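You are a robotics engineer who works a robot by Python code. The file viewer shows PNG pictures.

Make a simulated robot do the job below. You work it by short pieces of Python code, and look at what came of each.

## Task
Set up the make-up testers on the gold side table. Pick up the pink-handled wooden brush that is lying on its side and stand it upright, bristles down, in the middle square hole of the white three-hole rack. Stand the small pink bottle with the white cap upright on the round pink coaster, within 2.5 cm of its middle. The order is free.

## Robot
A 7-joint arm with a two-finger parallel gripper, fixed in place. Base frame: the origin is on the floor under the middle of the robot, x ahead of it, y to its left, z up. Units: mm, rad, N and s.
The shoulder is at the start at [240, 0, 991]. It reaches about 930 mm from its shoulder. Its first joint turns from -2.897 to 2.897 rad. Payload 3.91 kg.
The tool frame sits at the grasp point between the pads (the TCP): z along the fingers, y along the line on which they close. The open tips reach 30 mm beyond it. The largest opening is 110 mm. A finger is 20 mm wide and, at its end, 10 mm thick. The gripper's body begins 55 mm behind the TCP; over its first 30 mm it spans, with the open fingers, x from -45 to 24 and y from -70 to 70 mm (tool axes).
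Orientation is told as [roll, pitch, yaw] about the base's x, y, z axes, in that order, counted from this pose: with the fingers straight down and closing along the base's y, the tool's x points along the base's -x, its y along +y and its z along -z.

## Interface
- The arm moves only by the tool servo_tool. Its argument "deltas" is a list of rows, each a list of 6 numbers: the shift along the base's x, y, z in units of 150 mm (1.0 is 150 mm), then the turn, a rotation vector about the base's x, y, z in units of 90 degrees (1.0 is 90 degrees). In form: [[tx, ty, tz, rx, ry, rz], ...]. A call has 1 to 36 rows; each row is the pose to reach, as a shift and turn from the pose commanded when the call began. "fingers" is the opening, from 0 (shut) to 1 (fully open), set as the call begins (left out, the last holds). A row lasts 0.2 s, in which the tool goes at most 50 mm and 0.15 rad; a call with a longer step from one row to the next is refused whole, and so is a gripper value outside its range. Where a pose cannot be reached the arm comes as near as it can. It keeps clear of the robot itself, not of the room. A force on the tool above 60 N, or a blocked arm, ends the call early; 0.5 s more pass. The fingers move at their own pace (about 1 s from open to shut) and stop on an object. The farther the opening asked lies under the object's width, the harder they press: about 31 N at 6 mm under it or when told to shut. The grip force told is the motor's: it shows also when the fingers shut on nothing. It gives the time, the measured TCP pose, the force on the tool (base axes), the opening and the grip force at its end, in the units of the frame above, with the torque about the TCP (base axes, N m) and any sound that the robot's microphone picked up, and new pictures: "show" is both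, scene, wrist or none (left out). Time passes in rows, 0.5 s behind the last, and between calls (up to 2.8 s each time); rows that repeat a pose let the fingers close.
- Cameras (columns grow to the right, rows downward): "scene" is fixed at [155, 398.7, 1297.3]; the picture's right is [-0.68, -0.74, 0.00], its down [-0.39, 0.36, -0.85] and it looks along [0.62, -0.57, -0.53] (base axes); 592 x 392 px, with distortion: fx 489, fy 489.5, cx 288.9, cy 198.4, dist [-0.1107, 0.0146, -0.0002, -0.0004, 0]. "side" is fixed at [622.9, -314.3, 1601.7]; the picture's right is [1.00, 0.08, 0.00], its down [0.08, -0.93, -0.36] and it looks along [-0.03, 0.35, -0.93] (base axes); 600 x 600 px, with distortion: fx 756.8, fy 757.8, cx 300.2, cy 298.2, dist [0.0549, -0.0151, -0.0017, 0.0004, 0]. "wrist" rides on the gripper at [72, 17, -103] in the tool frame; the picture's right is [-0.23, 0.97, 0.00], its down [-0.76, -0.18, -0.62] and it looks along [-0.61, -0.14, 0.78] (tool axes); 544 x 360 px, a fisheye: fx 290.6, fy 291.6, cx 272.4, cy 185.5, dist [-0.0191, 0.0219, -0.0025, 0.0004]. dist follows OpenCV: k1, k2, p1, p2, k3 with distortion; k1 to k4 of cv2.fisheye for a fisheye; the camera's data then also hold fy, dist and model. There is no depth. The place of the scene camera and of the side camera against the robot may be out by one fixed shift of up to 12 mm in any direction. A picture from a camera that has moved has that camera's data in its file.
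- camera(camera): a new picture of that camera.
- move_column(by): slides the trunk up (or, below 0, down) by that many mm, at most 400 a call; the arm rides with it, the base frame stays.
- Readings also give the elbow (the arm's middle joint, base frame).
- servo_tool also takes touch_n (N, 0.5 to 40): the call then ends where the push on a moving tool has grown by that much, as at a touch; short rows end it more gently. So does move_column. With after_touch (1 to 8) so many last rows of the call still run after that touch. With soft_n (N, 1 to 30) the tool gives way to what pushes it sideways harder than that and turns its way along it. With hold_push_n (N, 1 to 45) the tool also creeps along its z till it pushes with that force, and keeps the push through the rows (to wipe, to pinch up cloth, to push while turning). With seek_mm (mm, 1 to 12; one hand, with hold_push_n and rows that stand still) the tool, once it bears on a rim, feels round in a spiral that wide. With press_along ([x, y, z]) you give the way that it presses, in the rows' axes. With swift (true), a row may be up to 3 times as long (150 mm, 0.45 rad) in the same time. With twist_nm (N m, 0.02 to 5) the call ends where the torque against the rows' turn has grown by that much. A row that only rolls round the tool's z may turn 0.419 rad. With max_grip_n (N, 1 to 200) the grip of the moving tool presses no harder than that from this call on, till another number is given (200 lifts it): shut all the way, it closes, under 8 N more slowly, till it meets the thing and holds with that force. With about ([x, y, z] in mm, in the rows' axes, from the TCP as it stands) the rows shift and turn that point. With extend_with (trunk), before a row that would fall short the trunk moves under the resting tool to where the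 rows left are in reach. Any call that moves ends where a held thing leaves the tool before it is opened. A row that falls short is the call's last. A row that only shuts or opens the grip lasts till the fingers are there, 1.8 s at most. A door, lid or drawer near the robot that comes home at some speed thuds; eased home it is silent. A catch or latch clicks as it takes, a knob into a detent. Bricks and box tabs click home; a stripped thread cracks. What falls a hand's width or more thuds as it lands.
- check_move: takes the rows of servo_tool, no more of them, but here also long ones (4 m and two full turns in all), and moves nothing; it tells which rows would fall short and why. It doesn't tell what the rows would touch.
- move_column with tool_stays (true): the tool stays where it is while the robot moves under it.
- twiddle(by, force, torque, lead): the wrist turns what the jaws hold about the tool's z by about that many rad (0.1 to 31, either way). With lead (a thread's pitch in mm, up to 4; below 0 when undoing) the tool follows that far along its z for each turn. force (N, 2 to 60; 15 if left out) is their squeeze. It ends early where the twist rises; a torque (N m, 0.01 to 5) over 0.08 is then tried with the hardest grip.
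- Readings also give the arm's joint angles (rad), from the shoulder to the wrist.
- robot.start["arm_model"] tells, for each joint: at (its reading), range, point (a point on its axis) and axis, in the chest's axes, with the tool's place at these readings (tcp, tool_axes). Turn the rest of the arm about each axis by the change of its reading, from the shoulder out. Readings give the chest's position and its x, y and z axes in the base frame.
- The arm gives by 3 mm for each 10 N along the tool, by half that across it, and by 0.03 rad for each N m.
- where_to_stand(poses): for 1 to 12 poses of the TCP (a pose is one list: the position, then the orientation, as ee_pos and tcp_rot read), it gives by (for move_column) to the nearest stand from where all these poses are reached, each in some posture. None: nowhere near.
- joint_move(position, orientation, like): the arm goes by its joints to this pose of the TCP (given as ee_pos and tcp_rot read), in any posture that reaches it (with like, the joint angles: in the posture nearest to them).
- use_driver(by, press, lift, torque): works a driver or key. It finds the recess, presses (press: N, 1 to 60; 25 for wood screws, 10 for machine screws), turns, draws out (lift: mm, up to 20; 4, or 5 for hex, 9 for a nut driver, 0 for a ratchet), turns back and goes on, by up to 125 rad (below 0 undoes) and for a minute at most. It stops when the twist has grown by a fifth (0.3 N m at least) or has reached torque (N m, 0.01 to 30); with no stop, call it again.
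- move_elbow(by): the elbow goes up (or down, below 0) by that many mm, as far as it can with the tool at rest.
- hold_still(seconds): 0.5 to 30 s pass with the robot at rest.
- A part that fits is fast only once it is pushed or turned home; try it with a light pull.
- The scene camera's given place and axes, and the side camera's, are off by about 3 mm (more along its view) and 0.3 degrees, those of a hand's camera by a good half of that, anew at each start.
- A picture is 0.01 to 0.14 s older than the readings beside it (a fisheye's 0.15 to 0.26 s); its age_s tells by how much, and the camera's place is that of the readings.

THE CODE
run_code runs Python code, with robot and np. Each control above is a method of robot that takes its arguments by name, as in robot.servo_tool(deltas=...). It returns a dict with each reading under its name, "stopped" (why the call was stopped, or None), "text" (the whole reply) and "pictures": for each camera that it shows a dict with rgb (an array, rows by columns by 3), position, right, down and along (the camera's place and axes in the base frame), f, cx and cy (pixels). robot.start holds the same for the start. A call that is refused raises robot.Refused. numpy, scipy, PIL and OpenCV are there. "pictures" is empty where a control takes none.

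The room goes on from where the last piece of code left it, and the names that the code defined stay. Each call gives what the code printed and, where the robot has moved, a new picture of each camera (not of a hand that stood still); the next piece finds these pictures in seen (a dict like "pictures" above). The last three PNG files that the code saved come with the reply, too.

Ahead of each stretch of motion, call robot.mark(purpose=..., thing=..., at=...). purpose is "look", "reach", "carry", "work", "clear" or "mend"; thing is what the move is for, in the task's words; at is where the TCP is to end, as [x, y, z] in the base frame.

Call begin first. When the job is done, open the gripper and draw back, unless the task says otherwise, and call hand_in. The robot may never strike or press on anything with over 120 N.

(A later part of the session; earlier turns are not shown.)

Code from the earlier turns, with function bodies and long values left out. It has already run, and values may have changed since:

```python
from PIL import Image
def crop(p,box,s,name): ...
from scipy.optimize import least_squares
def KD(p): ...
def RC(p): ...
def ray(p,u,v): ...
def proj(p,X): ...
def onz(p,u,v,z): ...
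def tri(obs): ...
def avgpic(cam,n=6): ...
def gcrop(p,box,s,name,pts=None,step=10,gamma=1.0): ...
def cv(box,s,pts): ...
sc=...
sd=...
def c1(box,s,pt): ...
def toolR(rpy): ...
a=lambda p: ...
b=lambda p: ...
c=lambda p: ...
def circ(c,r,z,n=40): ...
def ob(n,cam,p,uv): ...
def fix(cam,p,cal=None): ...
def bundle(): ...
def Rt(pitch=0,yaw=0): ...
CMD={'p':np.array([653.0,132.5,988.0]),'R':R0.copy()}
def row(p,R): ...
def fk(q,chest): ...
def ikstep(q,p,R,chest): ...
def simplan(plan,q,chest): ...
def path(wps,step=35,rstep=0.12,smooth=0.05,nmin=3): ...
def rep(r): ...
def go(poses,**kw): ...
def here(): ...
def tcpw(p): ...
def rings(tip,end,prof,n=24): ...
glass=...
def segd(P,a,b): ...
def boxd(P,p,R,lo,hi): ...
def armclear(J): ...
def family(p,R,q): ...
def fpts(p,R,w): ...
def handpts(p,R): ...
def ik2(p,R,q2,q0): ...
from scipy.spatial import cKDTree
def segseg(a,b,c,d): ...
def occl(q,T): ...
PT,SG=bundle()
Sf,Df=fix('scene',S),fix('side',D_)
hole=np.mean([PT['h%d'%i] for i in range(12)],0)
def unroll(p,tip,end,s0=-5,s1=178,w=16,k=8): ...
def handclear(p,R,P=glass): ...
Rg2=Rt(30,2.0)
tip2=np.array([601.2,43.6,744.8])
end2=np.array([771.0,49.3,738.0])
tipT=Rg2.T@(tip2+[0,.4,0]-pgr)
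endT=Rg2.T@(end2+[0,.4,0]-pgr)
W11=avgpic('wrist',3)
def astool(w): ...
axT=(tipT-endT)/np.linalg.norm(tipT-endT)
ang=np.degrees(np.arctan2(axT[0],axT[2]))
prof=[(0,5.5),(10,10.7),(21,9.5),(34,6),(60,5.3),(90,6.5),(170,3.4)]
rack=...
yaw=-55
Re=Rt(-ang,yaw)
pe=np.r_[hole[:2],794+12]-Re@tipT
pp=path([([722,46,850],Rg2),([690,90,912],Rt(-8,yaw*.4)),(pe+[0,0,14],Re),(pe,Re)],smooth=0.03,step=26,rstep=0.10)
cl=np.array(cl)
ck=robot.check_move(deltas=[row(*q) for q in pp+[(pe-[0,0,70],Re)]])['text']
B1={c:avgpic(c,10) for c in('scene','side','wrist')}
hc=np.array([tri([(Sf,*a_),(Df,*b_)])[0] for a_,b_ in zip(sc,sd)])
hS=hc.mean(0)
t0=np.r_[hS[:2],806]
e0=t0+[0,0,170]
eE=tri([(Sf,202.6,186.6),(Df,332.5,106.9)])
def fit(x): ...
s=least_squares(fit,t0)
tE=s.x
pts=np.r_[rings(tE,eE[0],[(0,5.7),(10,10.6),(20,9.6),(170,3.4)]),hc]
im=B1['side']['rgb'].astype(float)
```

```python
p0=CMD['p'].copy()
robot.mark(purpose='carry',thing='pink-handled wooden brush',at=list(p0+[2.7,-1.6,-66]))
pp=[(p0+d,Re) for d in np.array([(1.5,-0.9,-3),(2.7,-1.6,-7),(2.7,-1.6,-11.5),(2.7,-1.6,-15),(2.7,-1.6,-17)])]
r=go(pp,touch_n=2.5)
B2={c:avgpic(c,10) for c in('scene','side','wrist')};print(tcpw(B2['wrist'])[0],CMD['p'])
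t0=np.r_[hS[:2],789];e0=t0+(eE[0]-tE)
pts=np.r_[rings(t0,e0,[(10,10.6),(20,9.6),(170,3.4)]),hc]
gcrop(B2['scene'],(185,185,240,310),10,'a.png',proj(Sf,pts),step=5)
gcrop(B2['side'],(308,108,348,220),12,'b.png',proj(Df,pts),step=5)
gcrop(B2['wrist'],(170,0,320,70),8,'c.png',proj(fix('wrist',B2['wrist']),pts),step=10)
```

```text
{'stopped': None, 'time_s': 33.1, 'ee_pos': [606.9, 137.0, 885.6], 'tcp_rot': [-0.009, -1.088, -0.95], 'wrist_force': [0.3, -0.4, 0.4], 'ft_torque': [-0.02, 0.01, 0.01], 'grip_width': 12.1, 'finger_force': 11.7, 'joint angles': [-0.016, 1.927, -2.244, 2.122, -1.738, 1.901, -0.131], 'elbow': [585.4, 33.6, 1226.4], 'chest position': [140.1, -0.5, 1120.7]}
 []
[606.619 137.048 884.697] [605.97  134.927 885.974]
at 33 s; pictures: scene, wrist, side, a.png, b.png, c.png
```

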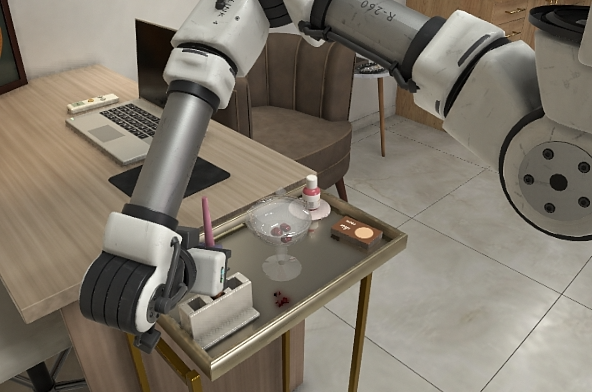

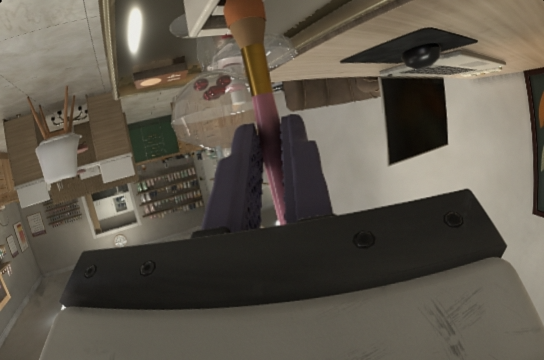

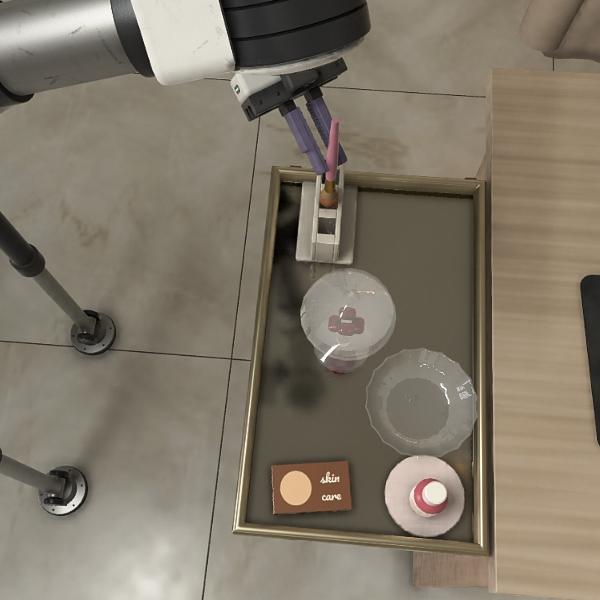

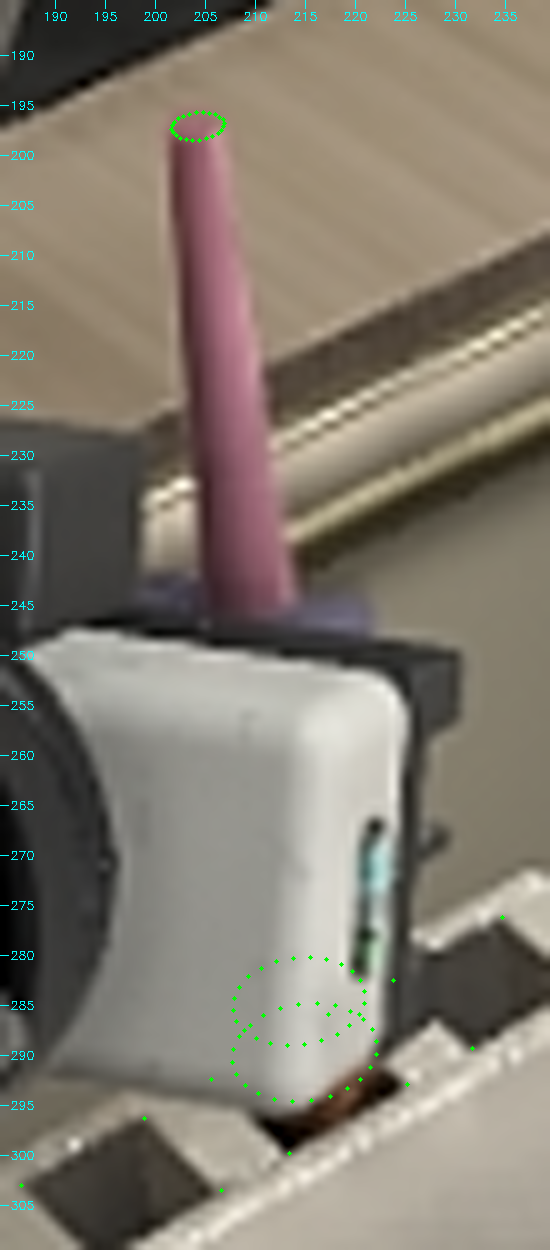

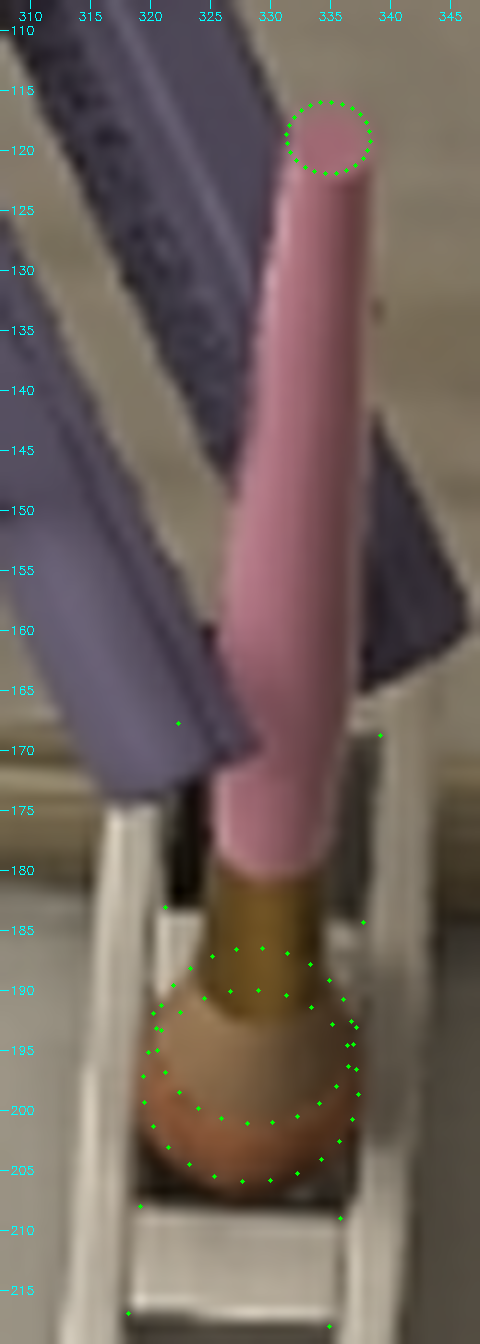

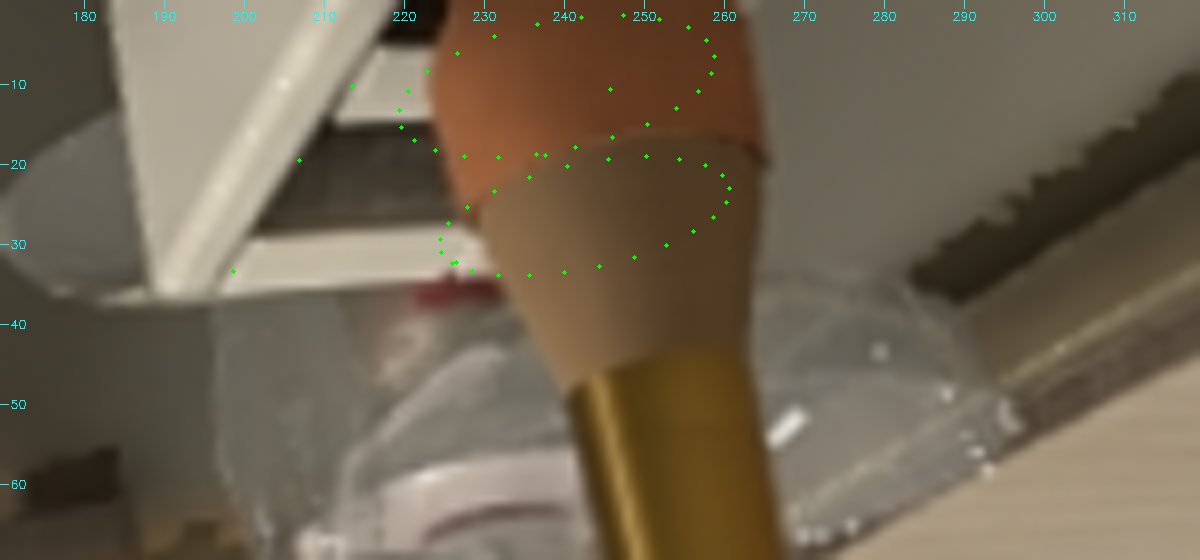

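```python
p1=CMD['p'].copy()
dz=[2,4,6,8,10,13,17,21,26,31,36,40,43,45,47,49,51,53,55]
pp=[(p1+[0.2,0,-d],Re) for d in dz]
r=go(pp,touch_n=4)
B3={c:avgpic(c,6) for c in('scene','side','wrist')};print(tcpw(B3['wrist'])[0],CMD['p'])
t0=np.r_[hS[:2],789+r['ee_pos'][2]-885.4];e0=t0+(eE[0]-tE);print(t0)
pts=np.r_[rings(t0,e0,[(10,10.6),(170,3.4)]),hc]
gcrop(B3['side'],(285,110,365,270),8,'b.png',proj(Df,pts),step=10)
gcrop(B3['wrist'],(170,0,370,230),5,'c.png',step=10)
```

```text
RESYNC p from reading
{'stopped': "stopped in row 18: the force on the tool changed by as much as was asked; the commanded pose now lies on the row's line, as far along as the tool got", 'time_s': 37.1, 'ee_pos': [606.6, 137.7, 837.6], 'tcp_rot': [-0.009, -1.088, -0.95], 'wrist_force': [0.2, -0.3, 1.0], 'ft_torque': [-0.03, -0.04, 0.02], 'grip_width': 12.1, 'finger_force': 11.2, 'joint angles': [-0.059, 1.826, -2.323, 2.059, -1.799, 1.876, -0.089], 'elbow': [595.0, 49.3, 1190.0], 'chest position': [140.1, -0.5, 1120.7]}
time_s: 37.1
ee_pos: [606.6, 137.7, 837.6]
tcp_rot: [-0.009, -1.088, -0.95]
wrist_force: [0.2, -0.3, 1.0]
ft_torque: [-0.03, -0.04, 0.02]
grip_width: 12.1
finger_force: 11.2
joint angles: [-0.059, 1.8 []
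[604.906 137.616 836.831] [606.6 137.7 837.6]
[617.611 116.395 741.2  ]
at 37 s; pictures: scene, wrist, side, b.png, c.png
```

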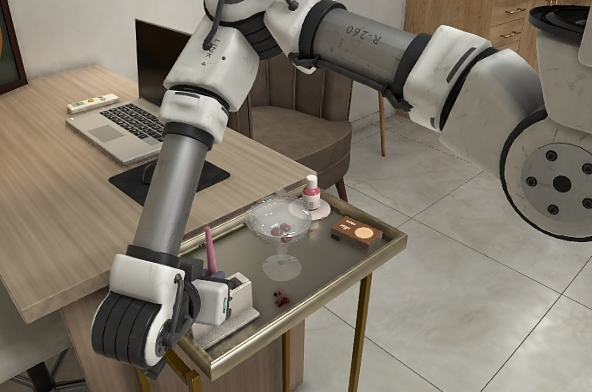

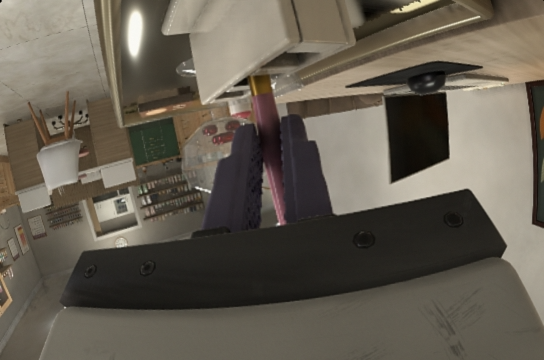

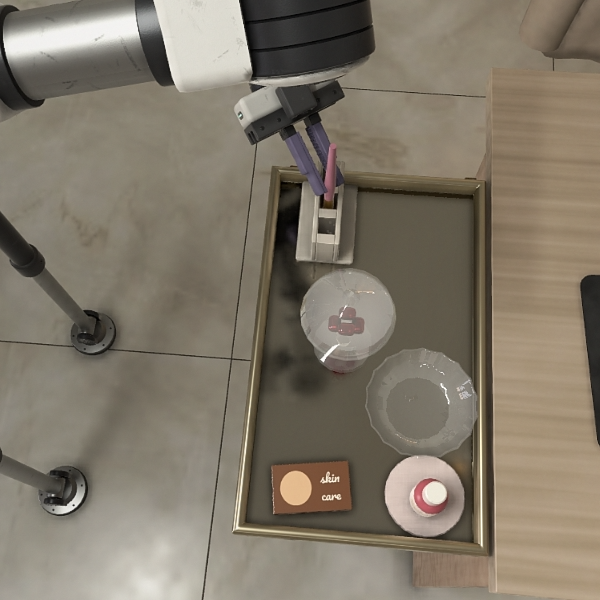

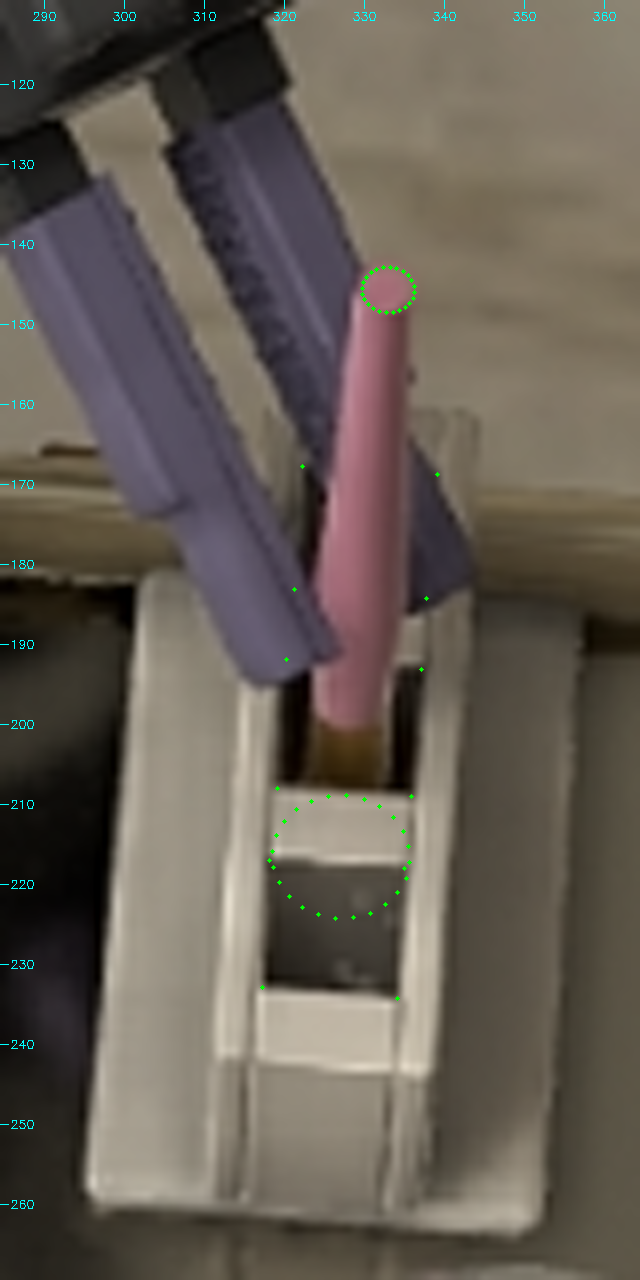

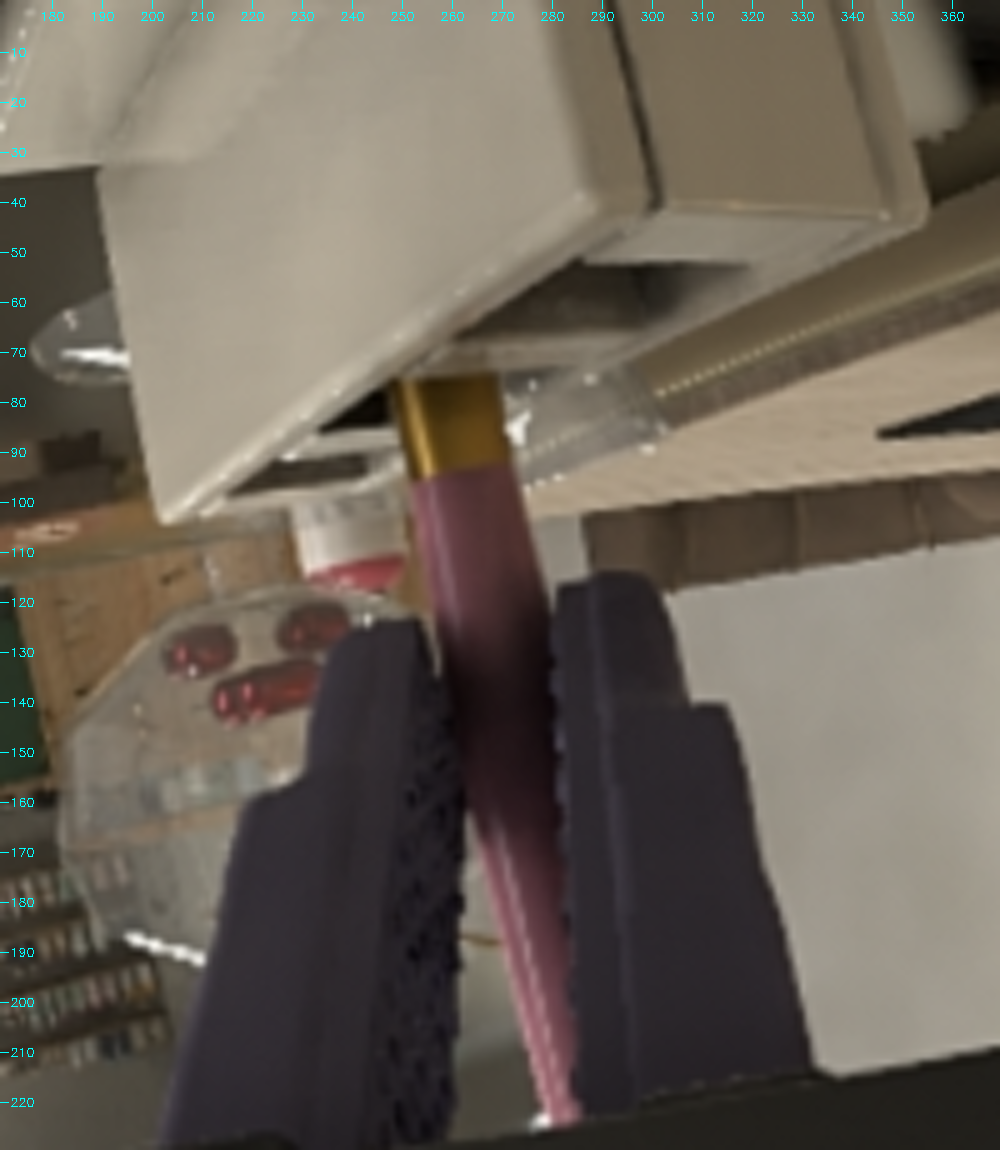

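```python
p2=CMD['p'].copy();pf=p2-110*Re[:,2]+[0,0,12]
pp=path([(p2-40*Re[:,2],Re),(pf,Re)],smooth=0.08,step=30)
ck=robot.check_move(deltas=[row(*q) for q in pp])['text'];print(ck,pf)
if ck.startswith('every'):
    robot.mark(purpose='clear',thing='pink-handled wooden brush',at=list(pf))
    r=go([here()],fingers=0.4)
    if r['grip_width']>25: r=go(pp)
F={c:avgpic(c,6) for c in('scene','side','wrist')}
gcrop(F['side'],(280,120,380,280),8,'a.png',proj(Df,hc))
gcrop(F['wrist'],(120,0,400,260),4,'b.png',step=20)
pts=circ(PT['coaster'],44,PT['coaster'][2])+circ(PT['coaster'],11.5,PT['cap'][2]+5)
gcrop(F['side'],(370,440,490,550),8,'c.png',proj(Df,pts))
```

```text
every row is in reach [550.742 217.474 900.746]
{'stopped': None, 'time_s': 37.9, 'ee_pos': [606.6, 137.7, 837.6], 'tcp_rot': [-0.009, -1.088, -0.95], 'wrist_force': [0.2, -0.3, 0.1], 'ft_torque': [0.0, 0.03, 0.0], 'grip_width': 44.3, 'finger_force': 0.1, 'joint angles': [-0.059, 1.826, -2.323, 2.059, -1.799, 1.876, -0.089], 'elbow': [595.0, 49.3, 1190.0], 'chest position': [140.1, -0.5, 1120.7]}
 []
{'stopped': None, 'time_s': 39.4, 'ee_pos': [550.8, 217.7, 901.3], 'tcp_rot': [-0.009, -1.089, -0.952], 'wrist_force': [-1.0, 0.1, 0.2], 'ft_torque': [0.01, -0.01, 0.0], 'grip_width': 44.3, 'finger_force': 0.1, 'joint angles': [-0.246, 1.916, -2.187, 2.035, -1.531, 1.967, -0.038], 'elbow': [566.2, 113.1, 1224.5], 'chest position': [140.0, -0.4, 1120.7]}
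 []
at 39 s; pictures: scene, wrist, side, a.png, b.png, c.png
```

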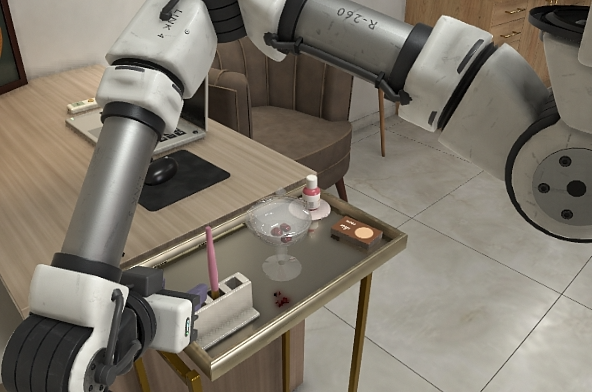

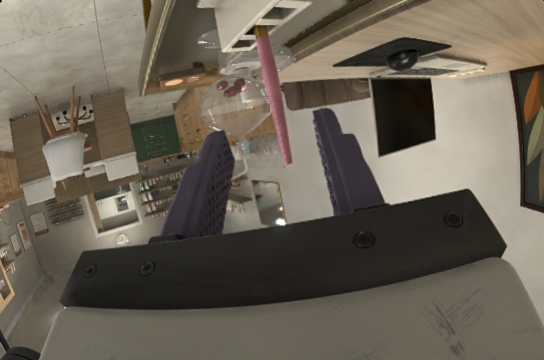

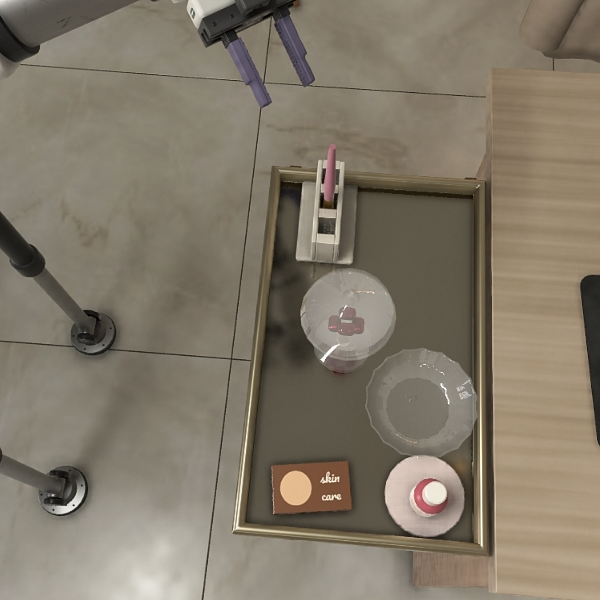

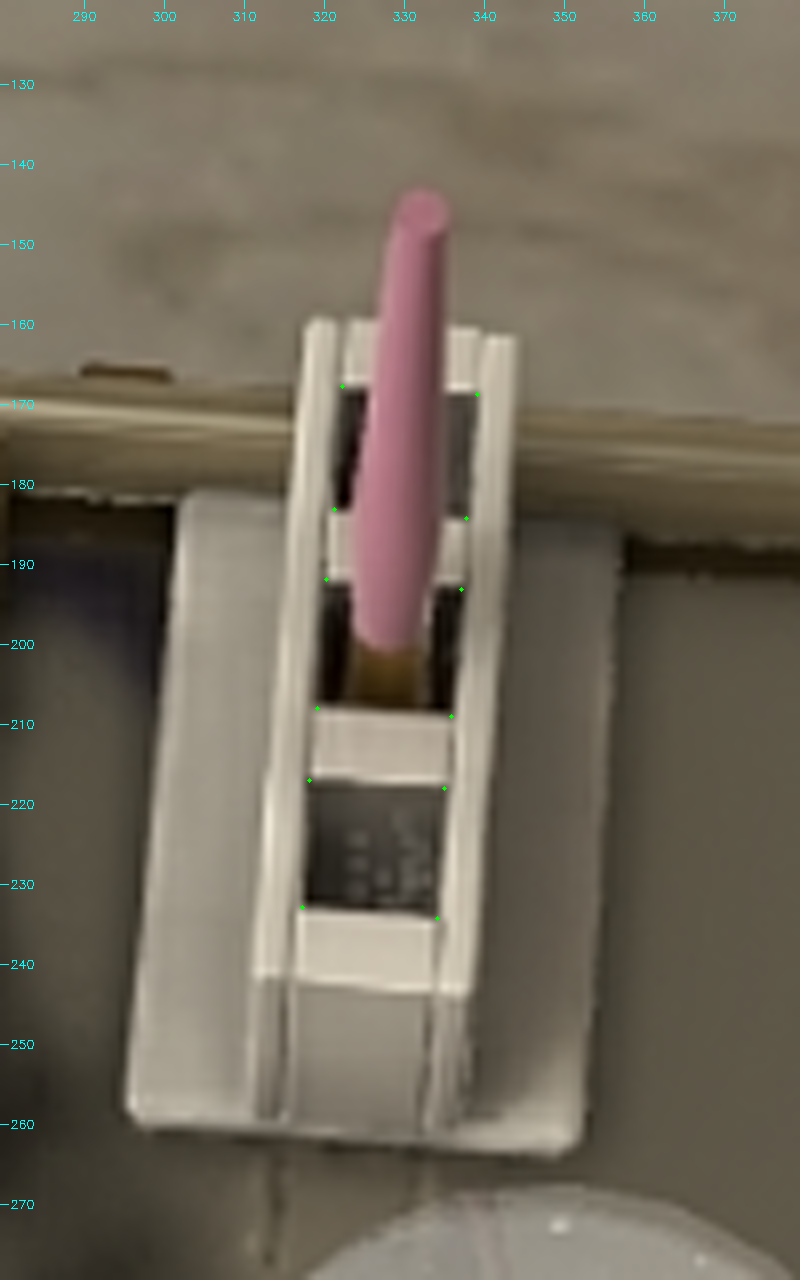

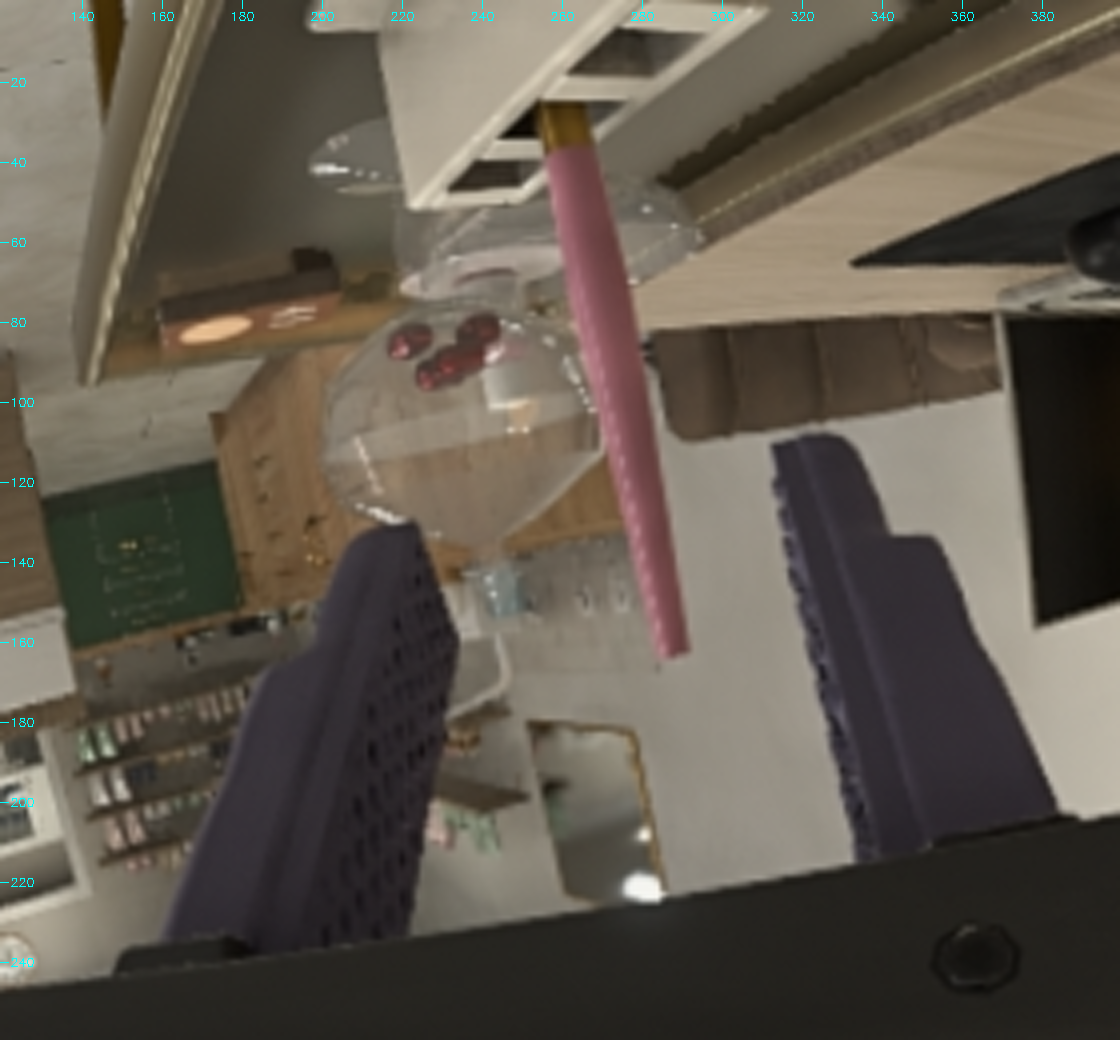

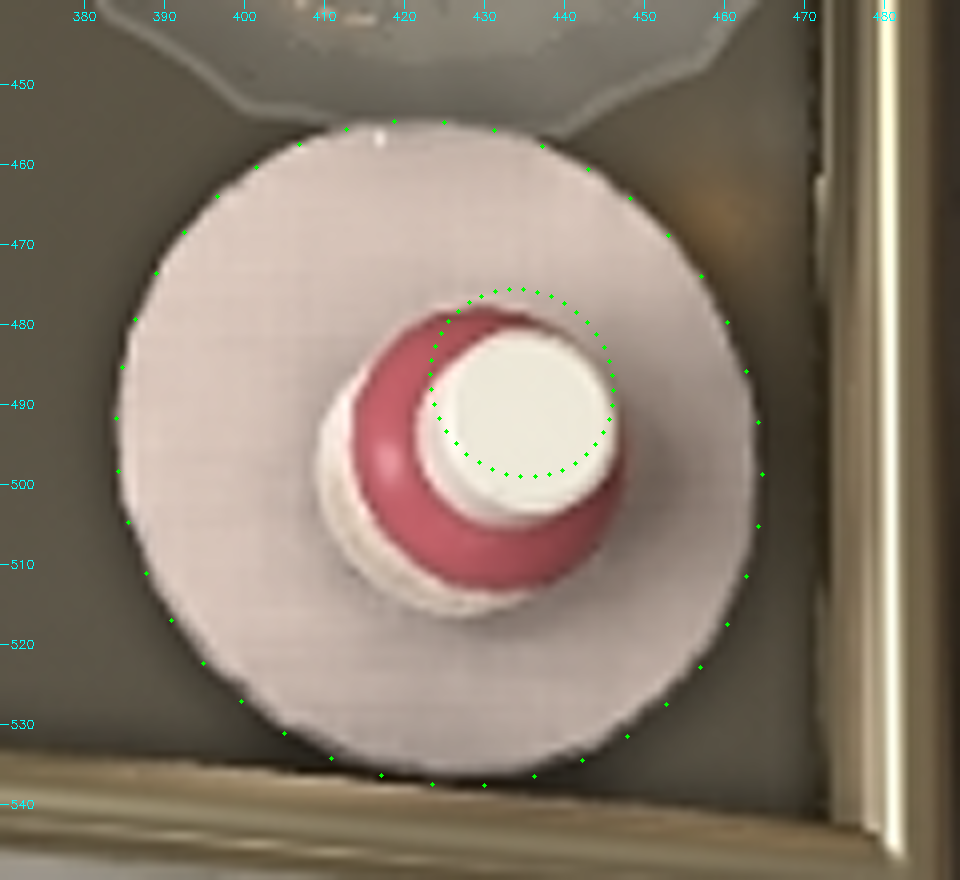

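Request:
hand_in()

```text
Handed in.
```

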